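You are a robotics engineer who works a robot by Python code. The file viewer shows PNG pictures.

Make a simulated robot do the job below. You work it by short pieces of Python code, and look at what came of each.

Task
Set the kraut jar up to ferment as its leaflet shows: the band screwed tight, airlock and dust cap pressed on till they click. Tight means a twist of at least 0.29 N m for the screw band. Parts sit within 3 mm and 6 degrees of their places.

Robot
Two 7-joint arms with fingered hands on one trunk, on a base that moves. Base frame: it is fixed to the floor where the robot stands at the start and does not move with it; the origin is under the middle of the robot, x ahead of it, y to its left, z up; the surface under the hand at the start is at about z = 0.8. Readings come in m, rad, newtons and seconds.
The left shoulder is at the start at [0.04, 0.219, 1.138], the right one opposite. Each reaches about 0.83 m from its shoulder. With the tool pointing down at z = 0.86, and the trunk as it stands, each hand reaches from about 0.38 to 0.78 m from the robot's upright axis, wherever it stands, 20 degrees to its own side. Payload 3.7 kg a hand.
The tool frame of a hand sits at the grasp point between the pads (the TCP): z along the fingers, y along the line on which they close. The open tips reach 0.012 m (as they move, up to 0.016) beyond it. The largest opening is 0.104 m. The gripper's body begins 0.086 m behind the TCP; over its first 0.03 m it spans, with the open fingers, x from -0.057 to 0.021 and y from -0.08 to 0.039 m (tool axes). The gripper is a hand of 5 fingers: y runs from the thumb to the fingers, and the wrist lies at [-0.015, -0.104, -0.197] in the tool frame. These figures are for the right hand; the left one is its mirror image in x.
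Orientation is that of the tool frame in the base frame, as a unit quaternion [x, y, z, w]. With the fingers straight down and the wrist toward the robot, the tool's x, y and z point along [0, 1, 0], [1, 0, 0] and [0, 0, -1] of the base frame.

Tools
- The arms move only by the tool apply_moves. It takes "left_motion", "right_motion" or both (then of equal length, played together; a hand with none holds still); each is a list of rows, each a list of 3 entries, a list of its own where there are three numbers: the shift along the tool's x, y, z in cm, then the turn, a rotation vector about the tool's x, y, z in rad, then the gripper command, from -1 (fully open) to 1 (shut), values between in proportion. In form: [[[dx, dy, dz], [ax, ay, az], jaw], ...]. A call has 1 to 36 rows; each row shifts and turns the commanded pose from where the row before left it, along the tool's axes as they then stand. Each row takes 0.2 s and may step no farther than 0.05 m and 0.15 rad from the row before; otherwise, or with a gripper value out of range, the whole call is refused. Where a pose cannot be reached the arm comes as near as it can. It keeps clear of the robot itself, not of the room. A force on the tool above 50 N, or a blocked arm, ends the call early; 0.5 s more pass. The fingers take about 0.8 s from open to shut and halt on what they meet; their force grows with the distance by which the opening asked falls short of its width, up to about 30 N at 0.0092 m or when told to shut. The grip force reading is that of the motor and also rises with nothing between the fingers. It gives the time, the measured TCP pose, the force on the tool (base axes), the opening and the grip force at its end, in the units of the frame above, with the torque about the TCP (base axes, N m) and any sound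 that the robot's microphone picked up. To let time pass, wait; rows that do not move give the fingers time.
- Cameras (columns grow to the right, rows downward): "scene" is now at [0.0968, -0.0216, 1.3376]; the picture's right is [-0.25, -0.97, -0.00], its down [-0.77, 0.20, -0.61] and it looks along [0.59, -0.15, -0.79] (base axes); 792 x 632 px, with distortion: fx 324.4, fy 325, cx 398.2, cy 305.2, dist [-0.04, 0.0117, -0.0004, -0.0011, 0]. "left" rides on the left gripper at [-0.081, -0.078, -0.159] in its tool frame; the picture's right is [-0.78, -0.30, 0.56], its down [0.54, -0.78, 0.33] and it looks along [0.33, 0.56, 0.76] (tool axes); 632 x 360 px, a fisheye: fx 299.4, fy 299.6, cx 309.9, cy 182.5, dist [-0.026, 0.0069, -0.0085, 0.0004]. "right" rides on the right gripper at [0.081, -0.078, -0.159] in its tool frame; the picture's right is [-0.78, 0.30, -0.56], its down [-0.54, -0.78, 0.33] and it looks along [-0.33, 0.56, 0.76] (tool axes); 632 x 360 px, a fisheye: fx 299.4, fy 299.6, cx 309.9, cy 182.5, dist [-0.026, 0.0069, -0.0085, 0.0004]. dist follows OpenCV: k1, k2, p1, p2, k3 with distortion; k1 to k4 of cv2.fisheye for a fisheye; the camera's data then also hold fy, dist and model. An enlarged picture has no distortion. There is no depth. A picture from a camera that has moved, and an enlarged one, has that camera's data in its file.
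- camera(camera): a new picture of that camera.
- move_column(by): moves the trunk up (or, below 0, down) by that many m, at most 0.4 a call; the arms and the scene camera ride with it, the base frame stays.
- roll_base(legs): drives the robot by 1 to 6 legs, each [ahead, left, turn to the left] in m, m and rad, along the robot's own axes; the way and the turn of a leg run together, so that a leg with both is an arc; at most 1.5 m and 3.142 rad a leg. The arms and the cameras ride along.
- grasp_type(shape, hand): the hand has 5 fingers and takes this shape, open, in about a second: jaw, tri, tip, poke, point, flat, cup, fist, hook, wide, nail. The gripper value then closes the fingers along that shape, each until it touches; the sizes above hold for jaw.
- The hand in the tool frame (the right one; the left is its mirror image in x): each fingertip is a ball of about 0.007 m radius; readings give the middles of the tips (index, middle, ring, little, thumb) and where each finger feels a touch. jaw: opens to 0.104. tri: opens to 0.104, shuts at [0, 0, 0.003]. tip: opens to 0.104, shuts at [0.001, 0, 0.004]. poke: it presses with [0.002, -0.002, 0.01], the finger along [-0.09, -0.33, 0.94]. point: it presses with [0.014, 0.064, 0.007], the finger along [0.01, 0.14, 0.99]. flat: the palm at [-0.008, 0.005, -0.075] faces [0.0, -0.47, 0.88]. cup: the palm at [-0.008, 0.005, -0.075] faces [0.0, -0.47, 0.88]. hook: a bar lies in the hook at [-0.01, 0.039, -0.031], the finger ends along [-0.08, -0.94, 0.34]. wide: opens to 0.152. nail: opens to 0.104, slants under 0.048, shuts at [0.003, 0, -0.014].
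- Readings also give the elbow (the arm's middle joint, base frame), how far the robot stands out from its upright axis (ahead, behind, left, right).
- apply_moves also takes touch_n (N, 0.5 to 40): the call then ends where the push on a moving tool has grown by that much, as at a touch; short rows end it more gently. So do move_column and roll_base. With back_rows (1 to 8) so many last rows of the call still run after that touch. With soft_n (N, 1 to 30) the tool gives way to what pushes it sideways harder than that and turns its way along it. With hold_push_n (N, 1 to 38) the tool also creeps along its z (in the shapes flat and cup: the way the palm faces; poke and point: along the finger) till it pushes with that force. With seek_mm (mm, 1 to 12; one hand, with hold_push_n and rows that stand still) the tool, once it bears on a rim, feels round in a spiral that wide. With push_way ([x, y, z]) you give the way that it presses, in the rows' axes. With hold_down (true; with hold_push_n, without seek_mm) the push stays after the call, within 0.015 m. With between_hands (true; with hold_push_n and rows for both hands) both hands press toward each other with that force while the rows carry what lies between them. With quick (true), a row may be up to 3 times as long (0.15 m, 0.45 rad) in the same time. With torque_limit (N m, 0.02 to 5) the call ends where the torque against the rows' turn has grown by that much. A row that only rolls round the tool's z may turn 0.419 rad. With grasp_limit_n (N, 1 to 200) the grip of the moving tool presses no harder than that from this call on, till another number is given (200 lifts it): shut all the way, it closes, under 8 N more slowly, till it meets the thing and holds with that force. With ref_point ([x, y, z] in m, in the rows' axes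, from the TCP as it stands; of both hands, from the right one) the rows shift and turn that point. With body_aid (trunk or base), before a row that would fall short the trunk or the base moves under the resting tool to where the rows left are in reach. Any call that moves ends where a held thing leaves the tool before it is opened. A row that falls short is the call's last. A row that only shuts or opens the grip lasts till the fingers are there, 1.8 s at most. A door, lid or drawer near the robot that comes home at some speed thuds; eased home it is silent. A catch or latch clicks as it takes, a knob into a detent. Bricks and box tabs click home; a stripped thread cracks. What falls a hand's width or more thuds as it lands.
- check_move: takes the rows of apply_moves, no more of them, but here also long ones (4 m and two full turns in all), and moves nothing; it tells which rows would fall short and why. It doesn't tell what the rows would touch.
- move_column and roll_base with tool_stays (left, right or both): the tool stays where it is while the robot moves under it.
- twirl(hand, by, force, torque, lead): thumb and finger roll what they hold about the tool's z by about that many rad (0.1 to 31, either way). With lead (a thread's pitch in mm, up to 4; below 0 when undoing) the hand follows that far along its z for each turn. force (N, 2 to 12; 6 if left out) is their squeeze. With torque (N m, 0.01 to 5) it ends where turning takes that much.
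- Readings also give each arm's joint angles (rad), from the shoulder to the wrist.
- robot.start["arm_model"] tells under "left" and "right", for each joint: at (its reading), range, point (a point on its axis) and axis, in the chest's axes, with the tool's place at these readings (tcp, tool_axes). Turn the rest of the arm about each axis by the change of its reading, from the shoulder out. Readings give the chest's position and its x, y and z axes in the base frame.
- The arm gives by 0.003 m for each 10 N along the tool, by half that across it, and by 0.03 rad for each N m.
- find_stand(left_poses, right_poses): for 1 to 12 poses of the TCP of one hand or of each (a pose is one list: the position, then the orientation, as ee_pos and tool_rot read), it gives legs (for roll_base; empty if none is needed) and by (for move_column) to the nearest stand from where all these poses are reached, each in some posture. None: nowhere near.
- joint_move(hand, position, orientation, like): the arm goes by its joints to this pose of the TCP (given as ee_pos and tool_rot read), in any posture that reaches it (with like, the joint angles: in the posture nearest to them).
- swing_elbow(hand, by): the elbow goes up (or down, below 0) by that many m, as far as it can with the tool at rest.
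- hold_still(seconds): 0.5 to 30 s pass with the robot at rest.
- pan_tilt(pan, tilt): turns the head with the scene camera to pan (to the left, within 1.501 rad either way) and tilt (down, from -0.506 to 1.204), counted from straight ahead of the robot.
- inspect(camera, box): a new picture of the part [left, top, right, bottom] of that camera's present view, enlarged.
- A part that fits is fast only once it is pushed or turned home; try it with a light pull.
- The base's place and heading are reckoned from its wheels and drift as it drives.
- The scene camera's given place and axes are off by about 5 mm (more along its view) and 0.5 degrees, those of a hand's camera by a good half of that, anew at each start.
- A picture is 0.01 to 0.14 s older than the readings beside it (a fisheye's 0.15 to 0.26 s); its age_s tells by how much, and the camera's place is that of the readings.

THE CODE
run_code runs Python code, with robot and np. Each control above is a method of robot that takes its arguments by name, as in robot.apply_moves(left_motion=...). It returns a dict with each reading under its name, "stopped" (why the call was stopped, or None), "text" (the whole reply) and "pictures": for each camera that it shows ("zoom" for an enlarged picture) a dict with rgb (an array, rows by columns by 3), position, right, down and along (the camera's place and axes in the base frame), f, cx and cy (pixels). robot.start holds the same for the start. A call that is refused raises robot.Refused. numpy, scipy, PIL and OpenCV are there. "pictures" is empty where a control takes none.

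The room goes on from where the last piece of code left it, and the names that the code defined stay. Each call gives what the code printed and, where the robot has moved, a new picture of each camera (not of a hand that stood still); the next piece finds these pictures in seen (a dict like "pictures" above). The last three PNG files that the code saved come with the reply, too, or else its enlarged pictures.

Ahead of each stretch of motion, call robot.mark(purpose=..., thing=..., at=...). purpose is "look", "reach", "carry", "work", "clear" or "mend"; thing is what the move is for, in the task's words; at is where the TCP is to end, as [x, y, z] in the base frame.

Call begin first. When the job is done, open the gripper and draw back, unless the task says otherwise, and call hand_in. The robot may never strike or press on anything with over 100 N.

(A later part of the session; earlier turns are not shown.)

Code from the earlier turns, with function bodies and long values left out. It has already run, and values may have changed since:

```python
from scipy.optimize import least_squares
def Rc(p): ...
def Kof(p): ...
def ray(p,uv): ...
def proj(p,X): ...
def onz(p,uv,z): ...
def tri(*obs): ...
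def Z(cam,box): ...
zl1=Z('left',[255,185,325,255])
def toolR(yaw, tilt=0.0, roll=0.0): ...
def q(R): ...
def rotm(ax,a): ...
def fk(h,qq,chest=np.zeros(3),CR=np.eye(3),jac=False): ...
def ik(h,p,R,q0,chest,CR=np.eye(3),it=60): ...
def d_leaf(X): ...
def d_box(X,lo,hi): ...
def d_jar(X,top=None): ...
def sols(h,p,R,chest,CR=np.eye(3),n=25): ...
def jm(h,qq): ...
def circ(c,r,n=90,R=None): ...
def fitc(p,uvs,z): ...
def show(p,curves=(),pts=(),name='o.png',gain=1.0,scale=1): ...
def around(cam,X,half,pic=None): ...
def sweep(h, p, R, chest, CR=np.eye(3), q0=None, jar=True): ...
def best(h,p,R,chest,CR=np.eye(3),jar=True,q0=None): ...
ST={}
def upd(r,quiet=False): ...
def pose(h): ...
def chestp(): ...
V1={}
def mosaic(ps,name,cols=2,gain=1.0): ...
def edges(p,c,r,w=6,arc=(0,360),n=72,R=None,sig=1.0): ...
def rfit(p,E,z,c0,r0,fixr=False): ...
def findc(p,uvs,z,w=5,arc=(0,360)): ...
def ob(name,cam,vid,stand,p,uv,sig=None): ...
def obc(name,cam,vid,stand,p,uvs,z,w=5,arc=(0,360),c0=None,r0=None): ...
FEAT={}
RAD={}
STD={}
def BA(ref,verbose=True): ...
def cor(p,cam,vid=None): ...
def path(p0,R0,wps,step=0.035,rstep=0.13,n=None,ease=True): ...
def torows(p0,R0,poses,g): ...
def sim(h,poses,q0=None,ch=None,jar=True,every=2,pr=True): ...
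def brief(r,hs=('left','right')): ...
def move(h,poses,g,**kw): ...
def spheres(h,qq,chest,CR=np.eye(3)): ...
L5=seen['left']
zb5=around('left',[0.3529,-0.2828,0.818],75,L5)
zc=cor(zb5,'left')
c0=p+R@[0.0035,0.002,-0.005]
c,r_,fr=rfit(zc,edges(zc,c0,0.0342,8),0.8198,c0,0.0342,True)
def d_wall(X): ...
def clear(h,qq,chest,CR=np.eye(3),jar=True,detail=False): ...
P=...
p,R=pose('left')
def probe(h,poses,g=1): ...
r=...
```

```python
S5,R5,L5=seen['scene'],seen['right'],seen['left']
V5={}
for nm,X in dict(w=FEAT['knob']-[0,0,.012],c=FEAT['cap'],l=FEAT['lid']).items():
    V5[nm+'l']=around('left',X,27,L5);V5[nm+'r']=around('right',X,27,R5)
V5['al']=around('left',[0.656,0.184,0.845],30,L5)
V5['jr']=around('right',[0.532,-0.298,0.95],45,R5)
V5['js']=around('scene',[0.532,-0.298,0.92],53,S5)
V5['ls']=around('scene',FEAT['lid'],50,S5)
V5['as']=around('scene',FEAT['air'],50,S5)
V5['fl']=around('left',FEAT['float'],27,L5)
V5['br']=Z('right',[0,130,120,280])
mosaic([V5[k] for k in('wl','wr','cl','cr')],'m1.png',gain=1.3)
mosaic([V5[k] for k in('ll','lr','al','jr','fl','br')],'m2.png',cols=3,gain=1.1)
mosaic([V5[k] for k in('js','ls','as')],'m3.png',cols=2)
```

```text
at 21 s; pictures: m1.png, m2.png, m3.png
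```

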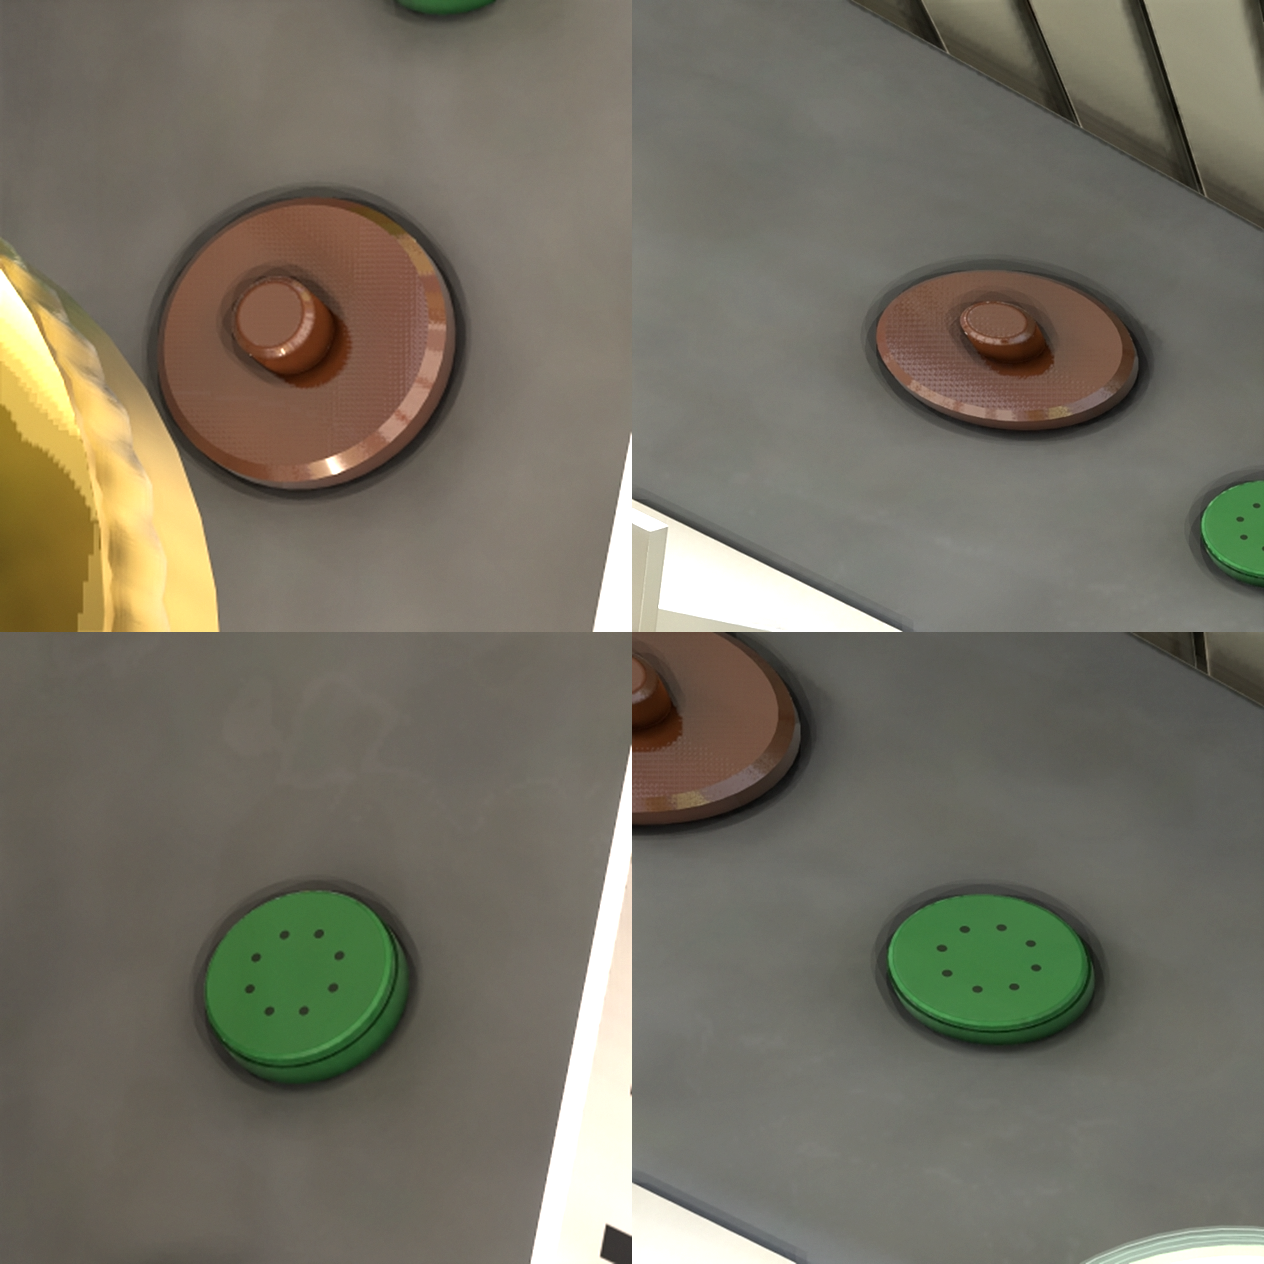

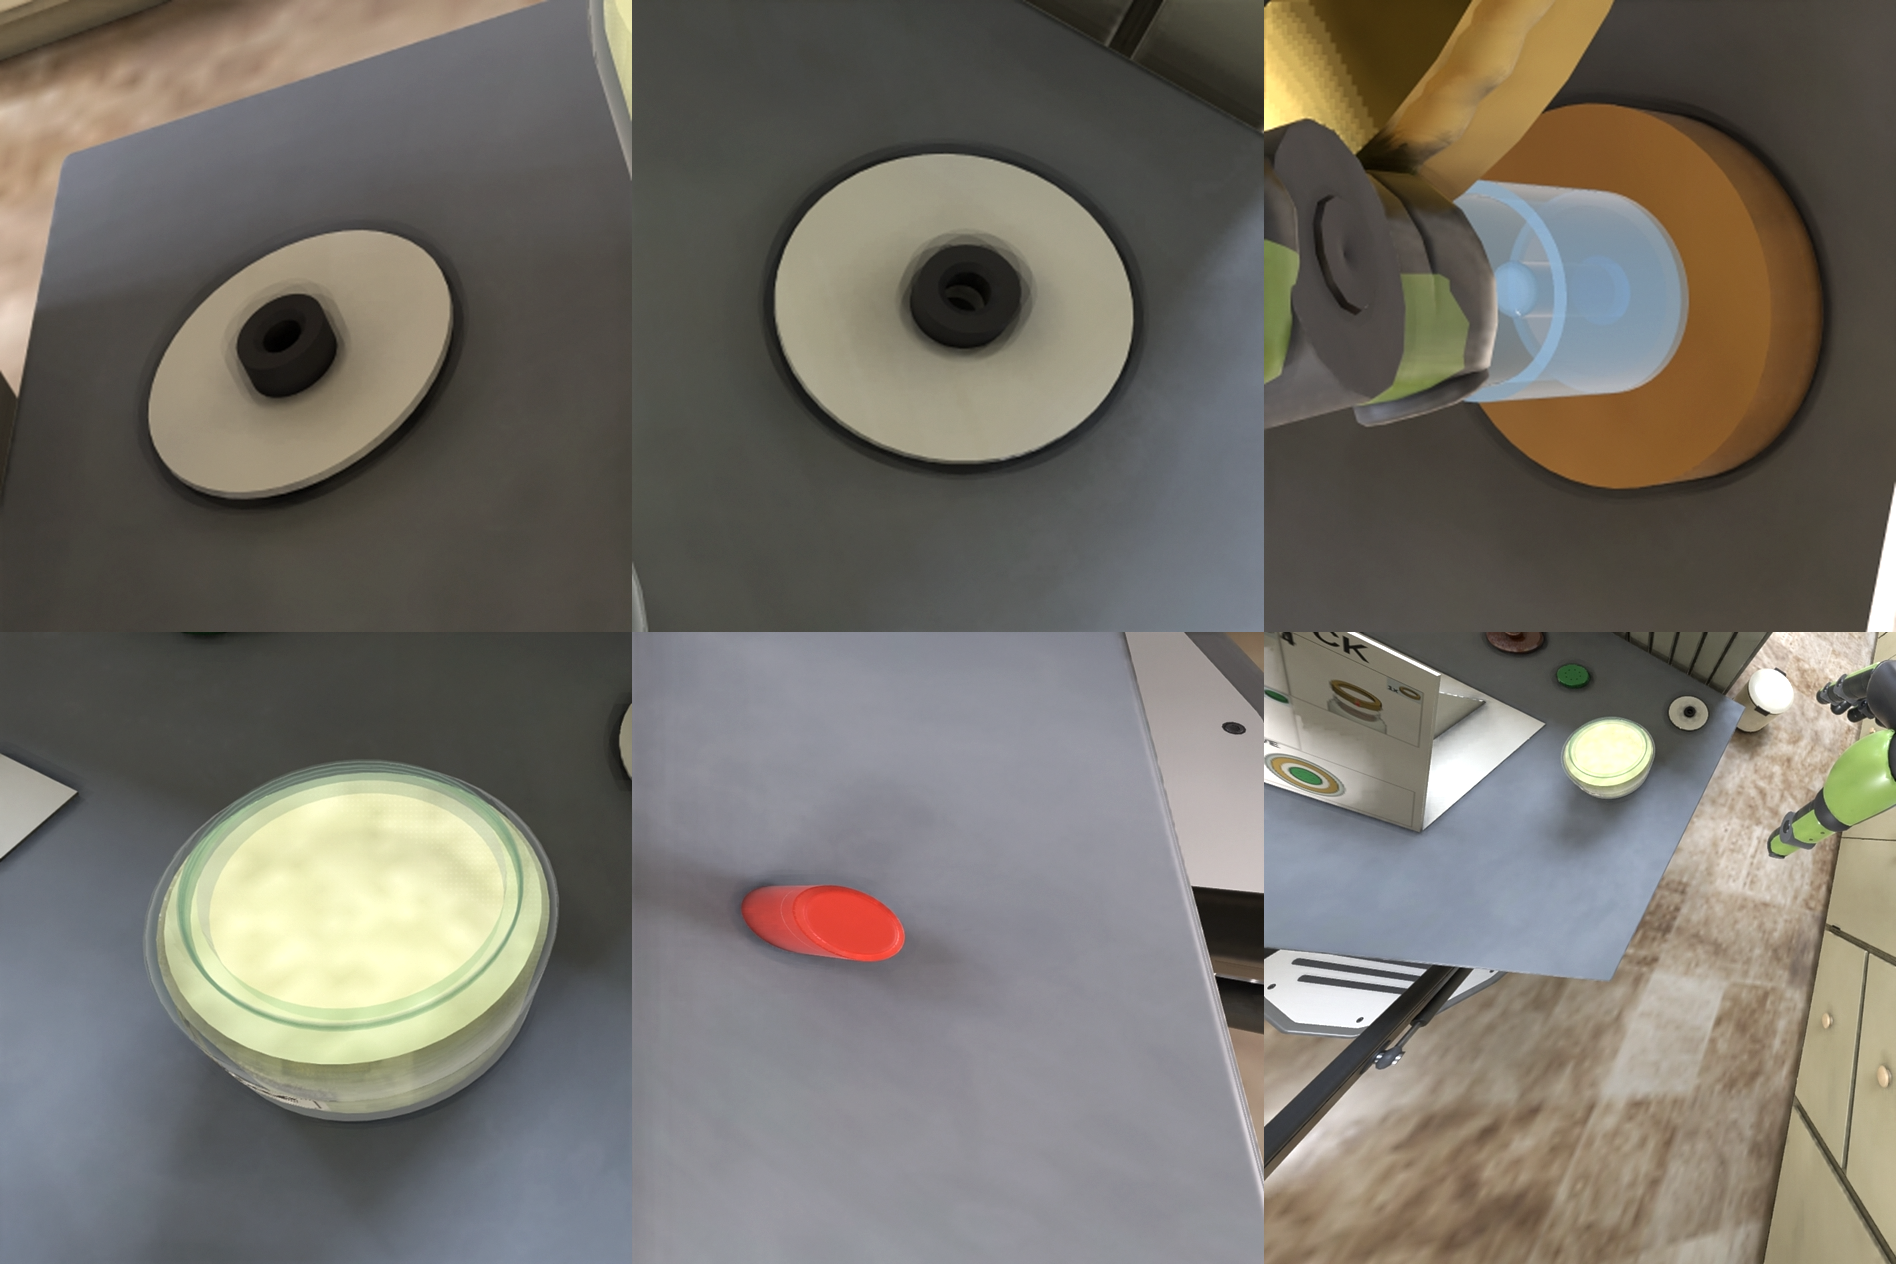

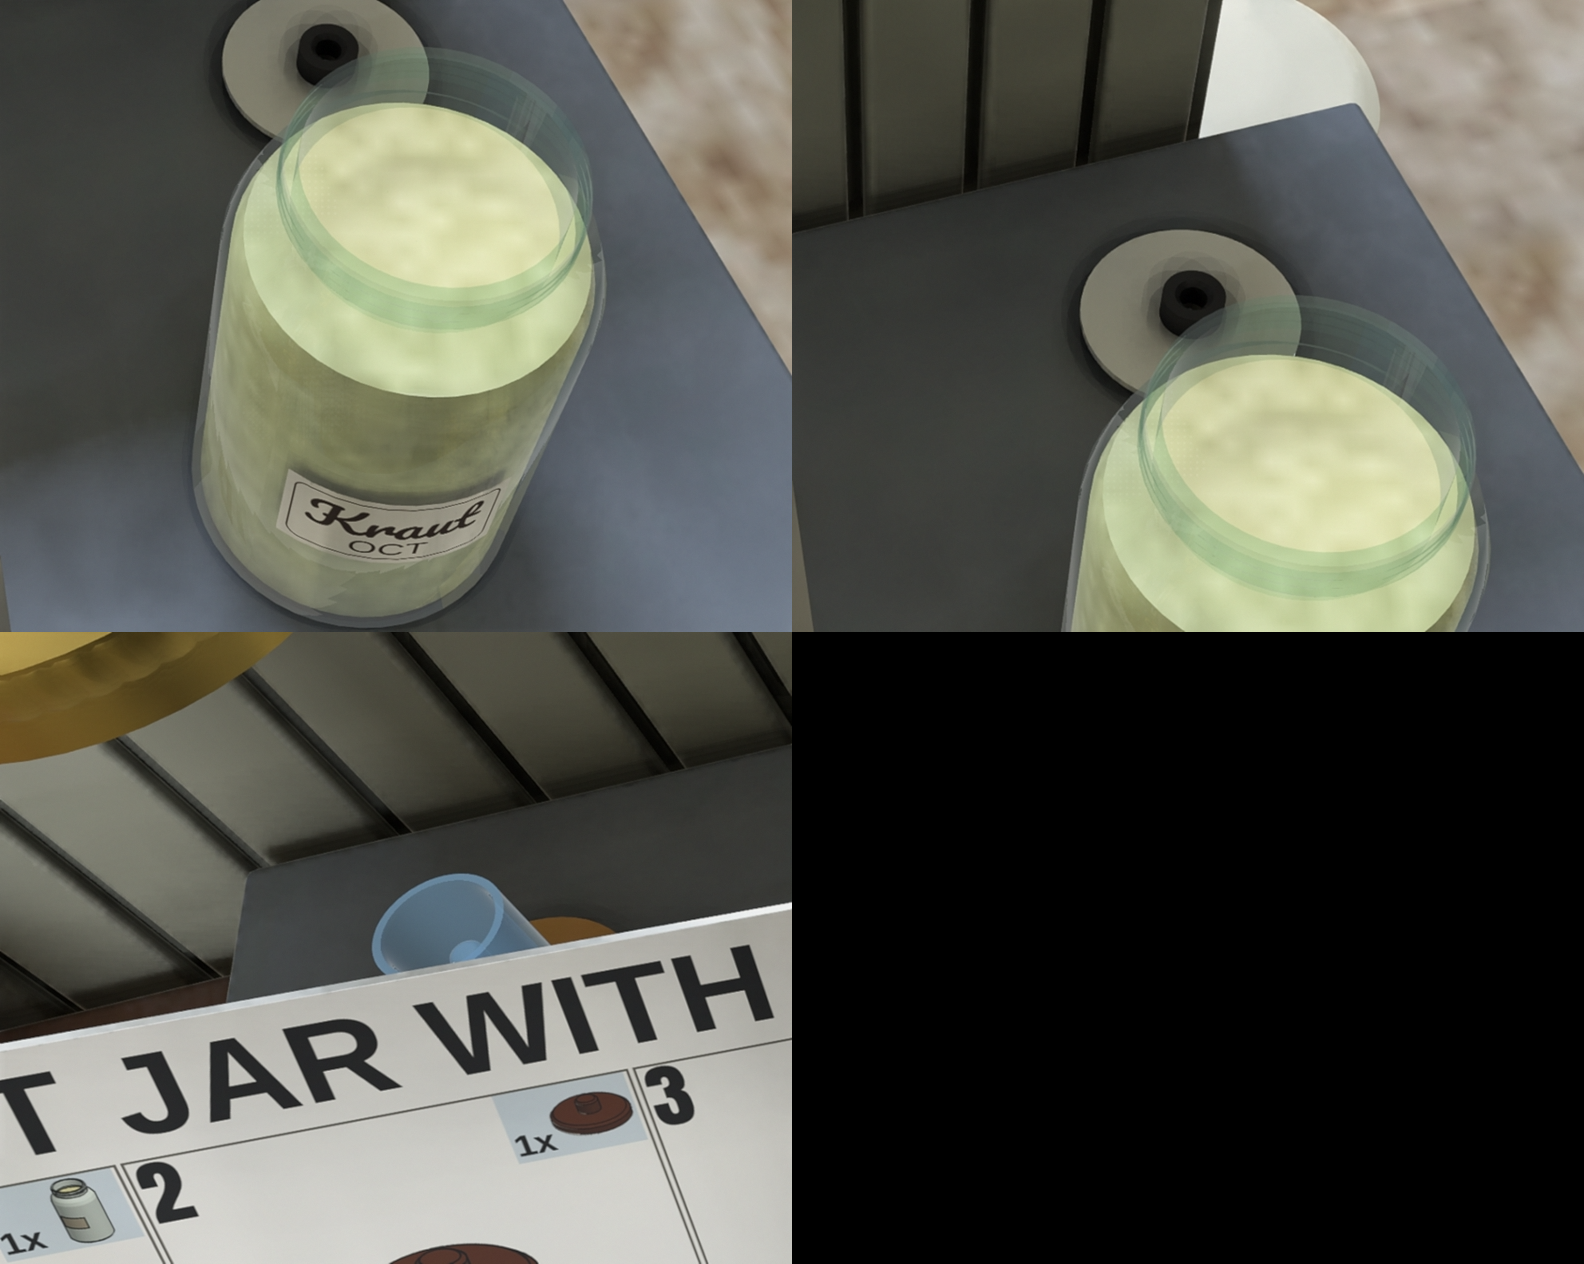

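```python
ob('knob','left',5,2,V5['wl'],(269,315));ob('knob','right',5,2,V5['wr'],(996-632,320.5))
ob('cap','left',5,2,V5['cl'],np.mean([(284.5,934.5),(319,933.5),(339,955),(333,987.5),(303.5,1011),(269,1011),(250,989),(256,957.5)],0)-[0,632])
ob('cap','right',5,2,V5['cr'],np.mean([(964.5,929),(1001.5,927.5),(1031,943.5),(1036,967.5),(1014,986.5),(977.5,989),(947,973),(942,948)],0)-[632,632])
obc('lid','left',5,2,V5['ll'],[(149,410),(195,305),(360,230),(451,310),(385,430),(240,492)],0.804,w=4)
obc('lid','right',5,2,V5['lr'],[(143,300),(200,190),(315,153),(502,315),(440,430),(330,461)],0.804)
obc('lid','scene',5,2,V5['ls'],[(288,312),(315,255),(390,229),(470,257),(508,315),(310,365)],0.804,w=4,arc=(-70,130))
ob('grom','left',5,2,V5['ll'],(281,335));ob('grom','right',5,2,V5['lr'],(335,288));ob('grom','scene',5,2,V5['ls'],(401,295))
obc('kraut','right',5,2,V5['jr'],[(164,320),(345,141),(542,280),(490,385),(340,432),(215,400)],0.955)
obc('kraut','scene',5,2,V5['js'],[(243,230),(290,135),(400,102),(591,270),(540,365),(440,397),(300,338)],0.955)
ob('tabFR','scene',5,2,V5['ls'],(564,102));ob('tabFR','left',5,2,V5['ll'],(64,155))
ob('float','left',5,2,V5['fl'],(217,291))
ob('leafTR','right',5,2,V5['wr'],(36,526));ob('leafTR','scene',5,2,S5,(380.5,327))
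obc('air','scene',5,2,V5['as'],[(372,312),(400,265),(462,241),(495,255),(503,280),(490,315),(390,340)],0.88,w=3,arc=(-110,110))
obc('air','left',5,2,V5['al'],[(240,193),(285,230),(303,295),(285,360),(240,396)],0.88,w=3,arc=(110,230))
obc('air','left',0,0,zl1,[(153,305),(175,245),(222,224),(264,275),(245,335),(195,363)],0.88,w=3)
BA(2)
```

```text
lid left 5 [ 0.7049 -0.3441  0.804 ] 0.0419 0.99
lid right 5 [ 0.7063 -0.3446  0.804 ] 0.0423 0.91
lid scene 5 [ 0.7058 -0.3506  0.804 ] 0.0417 0.95
kraut right 5 [ 0.5333 -0.2952  0.955 ] 0.0503 0.95
kraut scene 5 [ 0.5341 -0.3006  0.955 ] 0.0491 0.99
air scene 5 [0.6611 0.173  0.88  ] 0.019 0.99
air left 5 [0.6592 0.1838 0.88  ] 0.0195 1.0
air left 0 [0.6567 0.1853 0.88  ] 0.0191 0.99
air [0.6542 0.1802 0.8844] +- [0.0017 0.0014 0.0021] 0.019
band [ 0.3506 -0.3535  0.8199] +- [0.0016 0.0016 0.0011] 0.0339
cap [ 0.6528 -0.1344  0.8108] +- [0.0015 0.0015 0.0017] 0
float [0.3032 0.0794 0.8467] +- [0.0015 0.0014 0.0019] 0
grom [ 0.7048 -0.3471  0.8186] +- [0.0018 0.0017 0.0018] 0
knob [ 0.6683 -0.0236  0.8244] +- [0.0015 0.0014 0.0018] 0
kraut [ 0.5332 -0.2986  0.9566] +- [0.0014 0.0014 0.0013] 0.05
leafTR [ 0.5136 -0.16    1.0622] +- [0.0013 0.0013 0.0014] 0
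lid [ 0.705  -0.3476  0.8069] +- [0.0018 0.0017 0.0018] 0.0421
tabFR [ 0.8031 -0.4559  0.7964] +- [0.0024 0.0022 0.0023] 0
tabNR [ 0.2524 -0.4915  0.7914] +- [0.002  0.0027 0.0035] 0
cal {'scene': array([-0.004 , -0.0007, -0.0122, -0.0012, -0.0005, -0.009 ]), 'left': array([ 0.0028,  0.0003, -0.0012,  0.003 , -0.0017, -0.0063]), 'right': array([ 0.0022,  0.001 ,  0.0022, -0.0017, -0.0002, -0.0006])} stands {0: array([-0.0008,  0.0003, -0.0017]), 1: array([ 0.0014, -0.0004, -0.0004])} cost 28.2
bad []
at 21 s; pictures: none, as the robot has not moved
```

```python
def coax(p,uvs,xy):
    # height and radius of a level circle about the known upright axis xy
    f=lambda x:[np.linalg.norm(onz(p,uv,x[0])[:2]-xy)-x[1] for uv in uvs]
    s=least_squares(f,[0.85,0.02]);return s.x.round(4),round(float(np.abs(s.fun).max()),4)
wl=cor(V5['wl'],'left',5);wr=cor(V5['wr'],'right',5);K=FEAT['knob']
print('knob flat',fitc(wl,[(237,318),(272,282),(301,312),(267,347)],K[2]),'outer',fitc(wl,[(232,322),(275,276),(315,315),(275,361)],K[2]-0.002))
print('knob base',coax(wl,[(333,330),(320,362),(290,375),(262,366),(328,305)],K[:2]),coax(wr,[(412,345),(400,357),(378,361),(350,355)],K[:2]))
print('disc top',coax(wl,[(165,350),(310,201),(429,315),(390,420),(285,464)],K[:2]),'disc edge',coax(wl,[(160,360),(320,198),(447,320),(402,435),(295,482),(200,452)],K[:2]))
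print('disc bottom',coax(wl,[(455,330),(420,430),(310,489)],K[:2]),coax(wr,[(505,372),(470,418),(390,431),(300,411)],K[:2]))
ll=cor(V5['ll'],'left',5);lr=cor(V5['lr'],'right',5);G=FEAT['grom']
print('grom top',fitc(lr,[(281,292),(335,245),(389,290),(335,335)],G[2]),'hole',fitc(lr,[(311,290),(335,269),(359,288),(335,310)],G[2]))
print('grom base',coax(ll,[(336,355),(315,385),(280,397),(250,383)],G[:2]))
js=cor(V5['js'],'scene',5);jr=cor(V5['jr'],'right',5);J=FEAT['kraut'][:2]
print('rim inner',coax(js,[(298,160),(340,245),(400,280),(460,287),(530,268),(570,220)],J),coax(jr,[(210,290),(345,163),(505,245),(335,376),(250,350)],J))
print('rim outer',coax(js,[(420,47),(520,80),(590,170),(330,75),(287,130)],J))
jr1=cor(V1['jr'],'right',1);J1=J-STD[1][:2]
print('rim R1 outer',coax(jr1,[(222,205),(260,150),(345,126),(450,170),(508,260),(490,315)],J1),'inner',coax(jr1,[(233,205),(270,156),(345,137),(445,180),(495,260),(480,308)],J1))
print('body',coax(js,[(192,470),(230,575),(290,615),(360,627),(440,608)],J))
al=cor(V5['al'],'left',5);A=FEAT['air']
print('air bottom',coax(al,[(424,295),(405,235),(360,194),(400,360),(350,392)],A[:2]),'holder top',coax(al,[(507,290),(470,180),(330,104),(470,420),(350,487),(240,440)],A[:2]),'holder bot',coax(al,[(558,310),(530,200),(520,425)],A[:2]))
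print('tube tip',onz(al,(252,289),0.86),onz(al,(252,289),0.87))
cl=cor(V5['cl'],'left',5);C=FEAT['cap']
print('cap top',fitc(cl,[(206,360),(320,259),(395,325),(280,430)],C[2]-0.001),'bottom',coax(cl,[(410,345),(380,412),(300,451),(250,436)],C[:2]))
show(js,[circ([*J,0.991],0.0405),circ([*J,0.991],0.0365),circ([*J,0.8],0.055)],name='a.png')
```

```text
knob flat (array([ 0.6686, -0.0237,  0.8244]), np.float64(0.0078), 0.0001) outer (array([ 0.6683, -0.0234,  0.8224]), np.float64(0.0102), 0.0002)
knob base (array([0.811 , 0.0104]), 0.0003) (array([0.8123, 0.0107]), 0.0002)
disc top (array([0.8105, 0.0322]), 0.0008) disc edge (array([0.8062, 0.0351]), 0.0004)
disc bottom (array([0.8006, 0.0351]), 0.0) (array([0.7983, 0.035 ]), 0.0006)
grom top (array([ 0.7046, -0.3474,  0.8186]), np.float64(0.0124), 0.0002) hole (array([ 0.7046, -0.3473,  0.8186]), np.float64(0.0056), 0.0)
grom base (array([0.8075, 0.0123]), 0.0005)
rim inner (array([0.9939, 0.0378]), 0.0004) (array([0.978 , 0.0366]), 0.0019)
rim outer (array([0.9931, 0.0422]), 0.0007)
rim R1 outer (array([0.9923, 0.0422]), 0.0019) inner (array([0.9913, 0.0387]), 0.0022)
body (array([0.7973, 0.0549]), 0.0012)
air bottom (array([0.8264, 0.0191]), 0.0007) holder top (array([0.8262, 0.0363]), 0.001) holder bot (array([0.7928, 0.0355]), 0.0005)
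tube tip [0.6566 0.181  0.86  ] [0.6521 0.1796 0.87  ]
cap top (array([ 0.652 , -0.1339,  0.8098]), np.float64(0.0227), 0.0) bottom (array([0.7974, 0.0231]), 0.0006)
at 21 s; pictures: a.png
```

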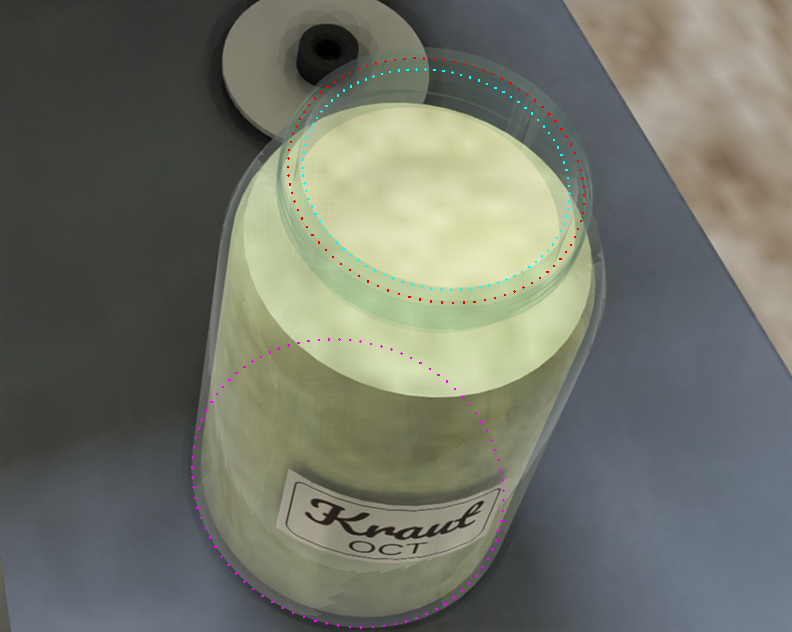

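```python
JAR=FEAT['kraut'][:2].copy();JTOP=0.993
c,CR=chestp()
def chain(h,q0,p0,R0,legs,pr=False):
    out=[];qq=np.array(q0);p,R=p0,R0
    for nm,wps,jar in legs:
        P=path(p,R,wps);qs=sim(h,P,qq,jar=jar,pr=False);ds=[clear(h,x,c,CR,jar,True) for x in qs]
        ok=all(np.linalg.norm(fk(h,x,c,CR)[0]-pp[0])<0.002 for x,pp in zip(qs,P))
        mn={k:min(d[k] for d in ds) for k in ds[0]};qq=qs[-1];p,R=P[-1]
        out.append((nm,ok,qq.round(2),fk(h,qq,c,CR)[2][3].round(2),round(min(jm(h,x) for x in qs),2),round(max(x[5] for x in qs),2),{a:b for a,b in mn.items() if b<0.04}))
    return out
def jpath(h,q0,q1,n=20):
    for s in np.linspace(0,1,n+1)[::2]:
        qq=np.array(q0)+s*(np.array(q1)-q0);p,R,P=fk(h,qq,c,CR);print(round(s,1),p.round(3),'elb',P[3].round(2),{a:b for a,b in clear(h,qq,c,CR,True,True).items() if b<0.06})
K=FEAT['knob'];G=FEAT['grom']
Rw=toolR(1.35);Rj=toolR(0.9)
H=np.array([0.655,-0.05,1.0])
ss=sweep('right',H,Rw,c,CR);ss.sort(key=lambda s:fk('right',s,c,CR)[2][3][2])
legs=[('weight',[([K[0],K[1],0.9],Rw),([K[0],K[1],0.822],Rw)],True),('overjar',[([K[0]-.005,K[1],0.92],Rw),([0.63,-0.13,1.03],toolR(1.25)),([*JAR,1.05],Rj)],2),('in',[([*JAR,0.98],Rj)],2),
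('lid',[([*JAR,1.04],Rj),([0.68,-0.36,1.02],Rw),([G[0],G[1],0.9],Rw),([G[0],G[1],0.817],Rw)],True)]
for s in ss[::3]:
    print(s.round(2),fk('right',s,c,CR)[2][3].round(2))
    for o in chain('right',s,H,Rw,legs): print('   ',o)
```

```text
[ 0.89  0.04 -0.63  1.57  0.95 -1.64 -0.39] [ 0.48 -0.33  1.03]
    ('weight', True, array([ 0.69, -0.  , -0.75,  1.23,  0.84, -1.24, -0.67]), array([ 0.43, -0.31,  0.98]), np.float64(0.39), np.float64(-1.24), {'leaf': 0.034, 'wall': 0.039, 'jar': -0.045})
    ('overjar', True, array([ 0.52,  0.57, -0.01,  2.37,  1.25, -1.97,  0.01]), array([ 0.37, -0.5 ,  1.  ]), np.float64(0.04), np.float64(-1.27), {'leaf': 0.03, 'jar': -0.04})
    ('in', True, array([ 0.26,  0.56, -0.01,  2.36,  1.08, -1.79, -0.18]), array([ 0.31, -0.5 ,  0.96]), np.float64(0.06), np.float64(-1.79), {})
    ('lid', True, array([ 0.62,  0.45, -0.28,  1.16,  1.15, -1.51, -1.27]), array([ 0.4 , -0.46,  0.99]), np.float64(0.06), np.float64(-1.51), {'wall': 0.021, 'top': 0.03})
[ 1.31  0.34 -1.28  1.58  1.44 -1.13 -0.19] [ 0.52 -0.41  1.15]
    ('weight', True, array([ 1.05,  0.19, -1.41,  1.23,  1.32, -0.85, -0.43]), array([ 0.5 , -0.37,  1.06]), np.float64(0.59), np.float64(-0.85), {'leaf': 0.034, 'wall': 0.039, 'jar': 0.013})
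    ('overjar', True, array([ 1.24,  1.31, -1.09,  2.37,  1.53, -1.1 ,  0.16]), array([ 0.32, -0.63,  1.2 ]), np.float64(0.14), np.float64(-0.87), {'leaf': 0.029, 'jar': 0.021})
    ('in', True, array([ 1.08,  1.32, -1.2 ,  2.36,  1.32, -0.94,  0.15]), array([ 0.31, -0.63,  1.18]), np.float64(0.14), np.float64(-0.94), {})
    ('lid', True, array([ 0.96,  0.76, -1.19,  1.16,  1.82, -1.05, -1.23]), array([ 0.42, -0.53,  1.09]), np.float64(0.14), np.float64(-0.97), {'wall': 0.021, 'top': 0.03})
[ 1.49  0.37 -1.53  1.57  1.61 -0.94 -0.18] [ 0.52 -0.42  1.2 ]
    ('weight', True, array([ 1.19,  0.2 , -1.65,  1.23,  1.5 , -0.7 , -0.4 ]), array([ 0.51, -0.37,  1.1 ]), np.float64(0.6), np.float64(-0.7), {'leaf': 0.034, 'wall': 0.039, 'jar': 0.033})
    ('overjar', True, array([ 1.61,  1.34, -1.49,  2.37,  1.56, -1.  ,  0.16]), array([ 0.31, -0.63,  1.22]), np.float64(0.14), np.float64(-0.71), {'leaf': 0.029})
    ('in', True, array([ 1.45,  1.33, -1.61,  2.36,  1.33, -0.84,  0.19]), array([ 0.31, -0.63,  1.21]), np.float64(0.14), np.float64(-0.84), {})
    ('lid', True, array([ 1.14,  0.79, -1.53,  1.16,  2.06, -0.92, -1.29]), array([ 0.44, -0.54,  1.12]), np.float64(0.14), np.float64(-0.88), {'wall': 0.021, 'top': 0.03})
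[ 1.61  0.36 -1.69  1.57  1.72 -0.83 -0.19] [ 0.52 -0.42  1.23]
    ('weight', True, array([ 1.28,  0.19, -1.79,  1.23,  1.62, -0.6 , -0.39]), array([ 0.52, -0.37,  1.12]), np.float64(0.59), np.float64(-0.6), {'leaf': 0.034, 'wall': 0.039})
    ('overjar', True, array([ 1.84,  1.33, -1.74,  2.37,  1.58, -0.95,  0.16]), array([ 0.31, -0.63,  1.24]), np.float64(0.14), np.float64(-0.62), {'leaf': 0.029})
    ('in', True, array([ 1.68,  1.32, -1.86,  2.36,  1.33, -0.78,  0.21]), array([ 0.32, -0.63,  1.22]), np.float64(0.14), np.float64(-0.78), {})
    ('lid', True, array([ 1.25,  0.79, -1.73,  1.16,  2.21, -0.85, -1.35]), array([ 0.45, -0.54,  1.14]), np.float64(0.14), np.float64(-0.82), {'wall': 0.021, 'top': 0.03})
[ 1.84  0.3  -2.01  1.57  2.03 -0.59 -0.3 ] [ 0.52 -0.4   1.29]
    ('weight', True, array([ 1.44,  0.12, -2.08,  1.23,  1.95, -0.42, -0.48]), array([ 0.53, -0.35,  1.17]), np.float64(0.48), np.float64(-0.42), {'leaf': 0.034, 'wall': 0.039})
    ('overjar', True, array([ 2.51,  1.21, -2.51,  2.37,  1.67, -0.7 ,  0.15]), array([ 0.31, -0.62,  1.31]), np.float64(0.06), np.float64(-0.43), {'leaf': 0.029})
    ('in', True, array([ 2.27,  1.18, -2.55,  2.36,  1.33, -0.55,  0.3 ]), array([ 0.33, -0.62,  1.29]), np.float64(0.02), np.float64(-0.55), {})
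    ('lid', True, array([ 1.44,  0.74, -2.09,  1.16,  2.55, -0.74, -1.5 ]), array([ 0.46, -0.53,  1.18]), np.float64(0.03), np.float64(-0.58), {'wall': 0.021, 'top': 0.03})
at 21 s; pictures: none, as the robot has not moved
```

```python
q0=ST['right_joint angles']
for Hh in ([0.655,-0.05,1.0],[0.62,-0.15,1.12],[0.58,-0.25,1.15],[0.55,-0.35,1.15]):
    Hh=np.array(Hh)
    s0,_=ik('right',H,Rw,[1.61,0.36,-1.69,1.57,1.72,-0.83,-0.19],c,CR)
    q1=sim('right',path(H,Rw,[(Hh+1e-4,Rw)]),s0,pr=False)[-1]
    print(Hh,q1.round(2));jpath('right',q0,q1)
```

```text
[ 0.655 -0.05   1.   ] [ 1.61  0.36 -1.69  1.57  1.72 -0.83 -0.19]
0.0 [ 0.532 -0.451  1.281] elb [ 0.22 -0.62  1.34] {}
0.1 [ 0.54  -0.394  1.284] elb [ 0.22 -0.64  1.29] {}
0.2 [ 0.555 -0.36   1.333] elb [ 0.23 -0.64  1.24] {}
0.3 [ 0.589 -0.366  1.389] elb [ 0.26 -0.64  1.2 ] {}
0.4 [ 0.649 -0.392  1.414] elb [ 0.3  -0.63  1.16] {}
0.5 [ 0.73  -0.395  1.391] elb [ 0.34 -0.61  1.14] {}
0.6 [ 0.805 -0.346  1.326] elb [ 0.39 -0.58  1.13] {'top': 0.026, 'bott': -0.018}
0.7 [ 0.839 -0.249  1.238] elb [ 0.43 -0.55  1.14] {'wall': 0.003, 'top': -0.023, 'bott': -0.038}
0.8 [ 0.815 -0.142  1.145] elb [ 0.47 -0.51  1.16] {'wall': -0.038, 'top': -0.042, 'bott': -0.008}
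0.9 [ 0.744 -0.069  1.061] elb [ 0.51 -0.47  1.19] {'wall': -0.01, 'top': 0.003, 'bott': 0.057}
1.0 [ 0.655 -0.05   1.   ] elb [ 0.52 -0.42  1.23] {'wall': 0.054, 'top': 0.046}
[ 0.62 -0.15  1.12] [ 1.81  0.68 -1.55  1.81  1.93 -1.05 -0.24]
0.0 [ 0.532 -0.451  1.281] elb [ 0.22 -0.62  1.34] {}
0.1 [ 0.533 -0.383  1.296] elb [ 0.22 -0.64  1.3 ] {}
0.2 [ 0.536 -0.343  1.36 ] elb [ 0.22 -0.64  1.26] {}
0.3 [ 0.553 -0.351  1.435] elb [ 0.24 -0.64  1.22] {}
0.4 [ 0.599 -0.389  1.482] elb [ 0.27 -0.64  1.2 ] {}
0.5 [ 0.671 -0.416  1.476] elb [ 0.31 -0.63  1.18] {}
0.6 [ 0.747 -0.396  1.424] elb [ 0.35 -0.61  1.18] {'bott': 0.055}
0.7 [ 0.79  -0.325  1.342] elb [ 0.39 -0.59  1.19] {'bott': -0.01}
0.8 [ 0.778 -0.235  1.252] elb [ 0.43 -0.57  1.21] {'wall': 0.057, 'top': 0.009, 'bott': -0.017}
0.9 [ 0.713 -0.169  1.172] elb [ 0.45 -0.54  1.24] {'wall': 0.032, 'top': -0.011, 'bott': 0.019}
1.0 [ 0.62 -0.15  1.12] elb [ 0.47 -0.51  1.28] {'top': 0.058}
[ 0.58 -0.25  1.15] [ 1.86  1.   -1.5   1.96  2.07 -1.2  -0.37]
0.0 [ 0.532 -0.451  1.281] elb [ 0.22 -0.62  1.34] {}
0.1 [ 0.528 -0.376  1.3  ] elb [ 0.21 -0.63  1.31] {}
0.2 [ 0.525 -0.331  1.368] elb [ 0.21 -0.64  1.28] {}
0.3 [ 0.535 -0.338  1.451] elb [ 0.22 -0.64  1.25] {}
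0.4 [ 0.571 -0.384  1.505] elb [ 0.24 -0.64  1.23] {}
0.5 [ 0.635 -0.431  1.506] elb [ 0.27 -0.64  1.21] {}
0.6 [ 0.705 -0.44   1.453] elb [ 0.3  -0.63  1.2 ] {}
0.7 [ 0.749 -0.4    1.365] elb [ 0.33 -0.63  1.21] {'bott': 0.057}
0.8 [ 0.741 -0.332  1.27 ] elb [ 0.36 -0.61  1.22] {'top': 0.047, 'bott': 0.024}
0.9 [ 0.677 -0.274  1.191] elb [ 0.38 -0.6   1.24] {'top': 0.031}
1.0 [ 0.58 -0.25  1.15] elb [ 0.4  -0.58  1.27] {}
[ 0.55 -0.35  1.15] [ 1.87  1.29 -1.47  1.98  2.17 -1.35 -0.6 ]
0.0 [ 0.532 -0.451  1.281] elb [ 0.22 -0.62  1.34] {}
0.1 [ 0.527 -0.373  1.304] elb [ 0.21 -0.63  1.32] {}
0.2 [ 0.523 -0.328  1.375] elb [ 0.21 -0.64  1.29] {}
0.3 [ 0.532 -0.338  1.461] elb [ 0.21 -0.64  1.27] {}
0.4 [ 0.565 -0.395  1.52 ] elb [ 0.22 -0.64  1.25] {}
0.5 [ 0.621 -0.465  1.52 ] elb [ 0.23 -0.64  1.24] {}
0.6 [ 0.683 -0.506  1.459] elb [ 0.25 -0.64  1.23] {}
0.7 [ 0.722 -0.496  1.36 ] elb [ 0.27 -0.64  1.22] {}
0.8 [ 0.712 -0.447  1.256] elb [ 0.29 -0.64  1.23] {'top': 0.048}
0.9 [ 0.649 -0.388  1.18 ] elb [ 0.31 -0.63  1.24] {}
1.0 [ 0.55 -0.35  1.15] elb [ 0.32 -0.63  1.25] {}
at 21 s; pictures: none, as the robot has not moved
```

```python
q0=np.array(ST['right_joint angles']);p0,R0_=pose('right')
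def jeval(h,q0,q1,n=16):
    a=fk(h,q0,c,CR)[0];b=fk(h,q1,c,CR)[0];dev=0;cl=1;zmin=9
    for s in np.linspace(0,1,n+1):
        qq=q0+s*(q1-q0);p=fk(h,qq,c,CR)[0];t=np.clip((p-a)@(b-a)/((b-a)@(b-a)+1e-9),0,1)
        dev=max(dev,np.linalg.norm(p-a-t*(b-a)));zmin=min(zmin,p[2]);d=clear(h,qq,c,CR,True,True);d.pop('chest');d.pop('head');cl=min(cl,min(d.values()))
    return dev,cl,min(a[2],b[2])-zmin
res=[]
for s_init in ([1.61,0.36,-1.69,1.57,1.72,-0.83,-0.19],[1.75,0.33,-1.88,1.57,1.9,-0.68,-0.25]):
  s0,_=ik('right',H,Rw,s_init,c,CR)
  for X in ([0.55,-0.42,1.06],[0.5,-0.45,1.06],[0.55,-0.5,1.06],[0.5,-0.4,1.12],[0.55,-0.33,1.08],[0.6,-0.45,1.06],[0.5,-0.52,1.1]):
    for y in (0.0,0.4,0.8,1.3):
        q1=sim('right',path(H,Rw,[([0.61,-0.2,1.07],toolR((y+1.35)/2)),(X,toolR(y))]),s0,pr=False)[-1]
        res.append((*np.round(jeval('right',q0,q1),3),X,y,q1.round(2),round(jm('right',q1),2)))
res.sort(key=lambda x:x[0])
for x in res[:14]: print(x)
```

```text
(np.float64(0.178), np.float64(0.032), np.float64(-0.0), [0.6, -0.45, 1.06], 0.0, array([ 2.54,  1.46, -2.44,  2.21,  1.24, -1.11,  0.81]), np.float64(0.12))
(np.float64(0.179), np.float64(0.069), np.float64(-0.0), [0.55, -0.42, 1.06], 0.0, array([ 2.6 ,  1.56, -2.44,  2.43,  1.2 , -1.26,  0.92]), np.float64(0.09))
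(np.float64(0.186), np.float64(0.075), np.float64(0.0), [0.55, -0.42, 1.06], 0.4, array([ 2.45,  1.65, -2.26,  2.31,  1.46, -1.13,  0.33]), np.float64(0.2))
(np.float64(0.187), np.float64(0.071), np.float64(0.0), [0.55, -0.42, 1.06], 0.0, array([ 2.03,  1.57, -1.86,  2.43,  1.2 , -1.27,  0.92]), np.float64(0.09))
(np.float64(0.188), np.float64(0.046), np.float64(0.0), [0.6, -0.45, 1.06], 0.0, array([ 2.  ,  1.5 , -1.87,  2.21,  1.23, -1.17,  0.79]), np.float64(0.3))
(np.float64(0.19), np.float64(0.072), np.float64(-0.0), [0.55, -0.42, 1.06], 0.4, array([ 1.96,  1.63, -1.79,  2.31,  1.47, -1.09,  0.33]), np.float64(0.2))
(np.float64(0.192), np.float64(0.045), np.float64(-0.0), [0.6, -0.45, 1.06], 0.4, array([ 2.38,  1.52, -2.27,  2.09,  1.54, -1.01,  0.19]), np.float64(0.3))
(np.float64(0.193), np.float64(0.135), np.float64(0.0), [0.5, -0.45, 1.06], 0.0, array([ 2.06,  1.83, -1.81,  2.49,  1.27, -1.32,  0.73]), np.float64(0.02))
(np.float64(0.195), np.float64(0.134), np.float64(0.0), [0.55, -0.5, 1.06], 0.0, array([ 2.04,  1.76, -1.83,  2.27,  1.3 , -1.22,  0.56]), np.float64(0.25))
(np.float64(0.196), np.float64(0.072), np.float64(-0.0), [0.55, -0.33, 1.08], 0.4, array([ 2.44,  1.3 , -2.26,  2.43,  1.39, -1.02,  0.78]), np.float64(0.09))
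(np.float64(0.197), np.float64(0.051), np.float64(0.0), [0.6, -0.45, 1.06], 0.4, array([ 1.93,  1.53, -1.8 ,  2.09,  1.53, -1.04,  0.19]), np.float64(0.42))
(np.float64(0.198), np.float64(0.134), np.float64(0.0), [0.5, -0.45, 1.06], 0.4, array([ 1.99,  1.86, -1.75,  2.39,  1.56, -1.17,  0.16]), np.float64(0.12))
(np.float64(0.198), np.float64(0.064), np.float64(0.0), [0.55, -0.42, 1.06], 0.8, array([ 2.22,  1.6 , -2.07,  2.16,  1.8 , -1.08, -0.26]), np.float64(0.35))
(np.float64(0.199), np.float64(0.058), np.float64(0.0), [0.55, -0.33, 1.08], 0.8, array([ 2.26,  1.36, -2.08,  2.3 ,  1.7 , -0.96,  0.13]), np.float64(0.21))
at 21 s; pictures: none, as the robot has not moved
```

```python
s0,_=ik('right',H,Rw,[1.61,0.36,-1.69,1.57,1.72,-0.83,-0.19],c,CR)
X=np.array([0.525,-0.46,1.06]);y=0.3
q1=sim('right',path(H,Rw,[([0.61,-0.2,1.07],toolR((y+1.35)/2)),(X,toolR(y))]),s0,pr=False)[-1]
print(q1.round(2),jeval('right',q0,q1))
robot.mark(purpose='reach',thing='weight',at=[0.668,-0.024,0.822])
r=upd(robot.grasp_type(shape='tri',hand='right'),True);print(r['right_fingertips'],r['right_gripper_width'])
try:
    r=upd(robot.joint_move(hand='right',position=X.tolist(),orientation=q(toolR(y)),like=q1.tolist()),True);brief(r,['right'])
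except robot.Refused as e: print('refused',e)
```

```text
[ 2.    1.79 -1.78  2.34  1.48 -1.16  0.28] (np.float64(0.1944902671723715), 0.121, np.float64(0.0))
[[0.0085, 0.0583, 0.003], [-0.0093, 0.0592, 0.0041], [-0.0248, -0.008, -0.0519], [-0.0362, -0.0095, -0.0559], [0.0005, -0.0589, 0.0022]] 0.1019
stopped: None t 27.4
right p [ 0.5242 -0.4593  1.0608] yaw 0.297 z [-0.004  0.001 -1.   ] F [-0.2, -0.1, -0.6] M [0.0, 0.0, 0.01] w 0.1019 g 0.2 q [1.857, 1.778, -1.658, 2.34, 1.484, -1.131, 0.302] elb [0.177, -0.643, 1.2046]
   left_touch : [[-0.0046, 0.0472, 0.0011], [0.0107, 0.0484, 0.0045], [0.0255, 0.0443, 0.0003], None, [0.001, -0.0444, 0.0]]
at 27 s; pictures: scene, right
```

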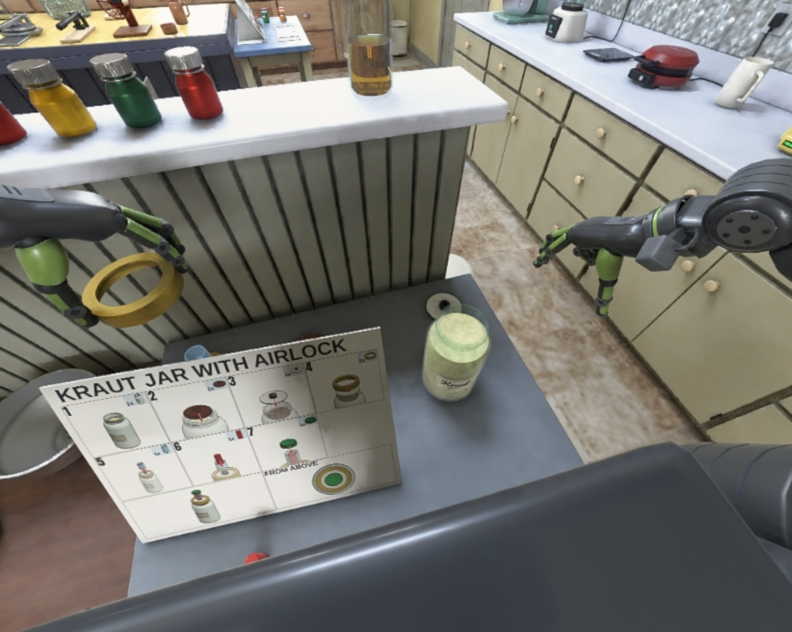

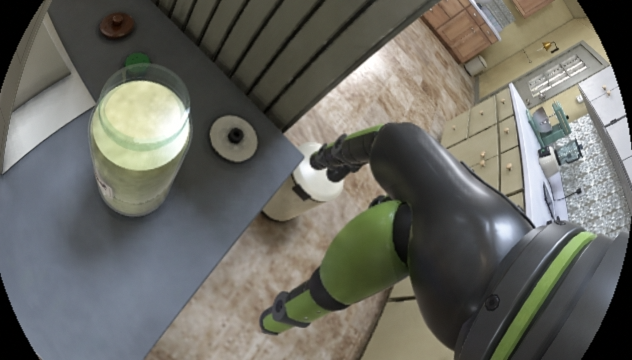

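```python
R6=seen['right'];V6={}
def autoc(name,cam,vid,stand,z,w=10,arc=(0,360),X=None,r=None):
    X=FEAT[name] if X is None else X;r=r or RAD[name]
    c0=onz(z,proj(cor(z,cam),X)[0],X[2]);return obc(name,cam,vid,stand,z,None,X[2],w=w,arc=arc,c0=c0,r0=r)
V6['j']=around('right',[*JAR,0.97],62,R6);V6['l']=around('right',FEAT['lid'],32,R6);V6['w']=around('right',FEAT['knob'],26,R6)
c1,r1=autoc('kraut','right',6,2,V6['j']);c2,r2=autoc('lid','right',6,2,V6['l'],w=8)
show(V6['j'],[circ(c1,r1)],name='a.png');show(V6['l'],[circ(c2,r2)],name='b.png');show(V6['w'],name='c.png')
mosaic(['a.png','b.png','c.png'],'m1.png',cols=3)
p,R=pose('right');K=FEAT['knob']
legs=[('hover',[([0.61,-0.22,1.07],toolR(0.95)),([0.66,-0.05,0.99],Rw),([K[0],K[1],0.87],Rw)],True),('weight',[([K[0],K[1],0.822],Rw)],True),('overjar',[([K[0]-.003,K[1],0.92],Rw),([0.63,-0.13,1.03],Rw),([*JAR,1.04],Rw)],2),('in',[([*JAR,0.98],Rw)],2),
('lid',[([*JAR,1.04],Rw),([0.67,-0.35,1.02],Rw),([G[0],G[1],0.9],Rw),([G[0],G[1],0.817],Rw)],True)]
for o in chain('right',ST['right_joint angles'],p,R,legs): print('   ',o)
```

```text
kraut right 6 [ 0.5335 -0.294   0.9566] 0.0504 0.99
lid right 6 [ 0.7054 -0.3431  0.8069] 0.0426 0.88
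    ('hover', False, array([ 1.35,  0.22, -1.74,  1.32,  1.61, -0.68, -0.33]), array([ 0.53, -0.38,  1.15]), np.float64(0.18), np.float64(-0.68), {'leaf': 0.035, 'wall': 0.037, 'top': 0.037})
    ('weight', False, array([ 1.26,  0.18, -1.76,  1.22,  1.61, -0.62, -0.41]), array([ 0.52, -0.37,  1.12]), np.float64(0.59), np.float64(-0.62), {'wall': 0.037})
    ('overjar', False, array([ 1.64,  1.27, -1.59,  2.19,  1.92, -1.02, -0.51]), array([ 0.33, -0.62,  1.23]), np.float64(0.32), np.float64(-0.64), {'leaf': 0.033, 'wall': 0.037})
    ('in', False, array([ 1.52,  1.26, -1.68,  2.18,  1.8 , -0.88, -0.56]), array([ 0.34, -0.62,  1.21]), np.float64(0.32), np.float64(-0.88), {})
    ('lid', False, array([ 1.18,  0.78, -1.61,  1.14,  2.13, -0.89, -1.32]), array([ 0.44, -0.54,  1.13]), np.float64(0.32), np.float64(-0.89), {'wall': 0.019, 'top': 0.028})
at 27 s; pictures: b.png, c.png, m1.png
```

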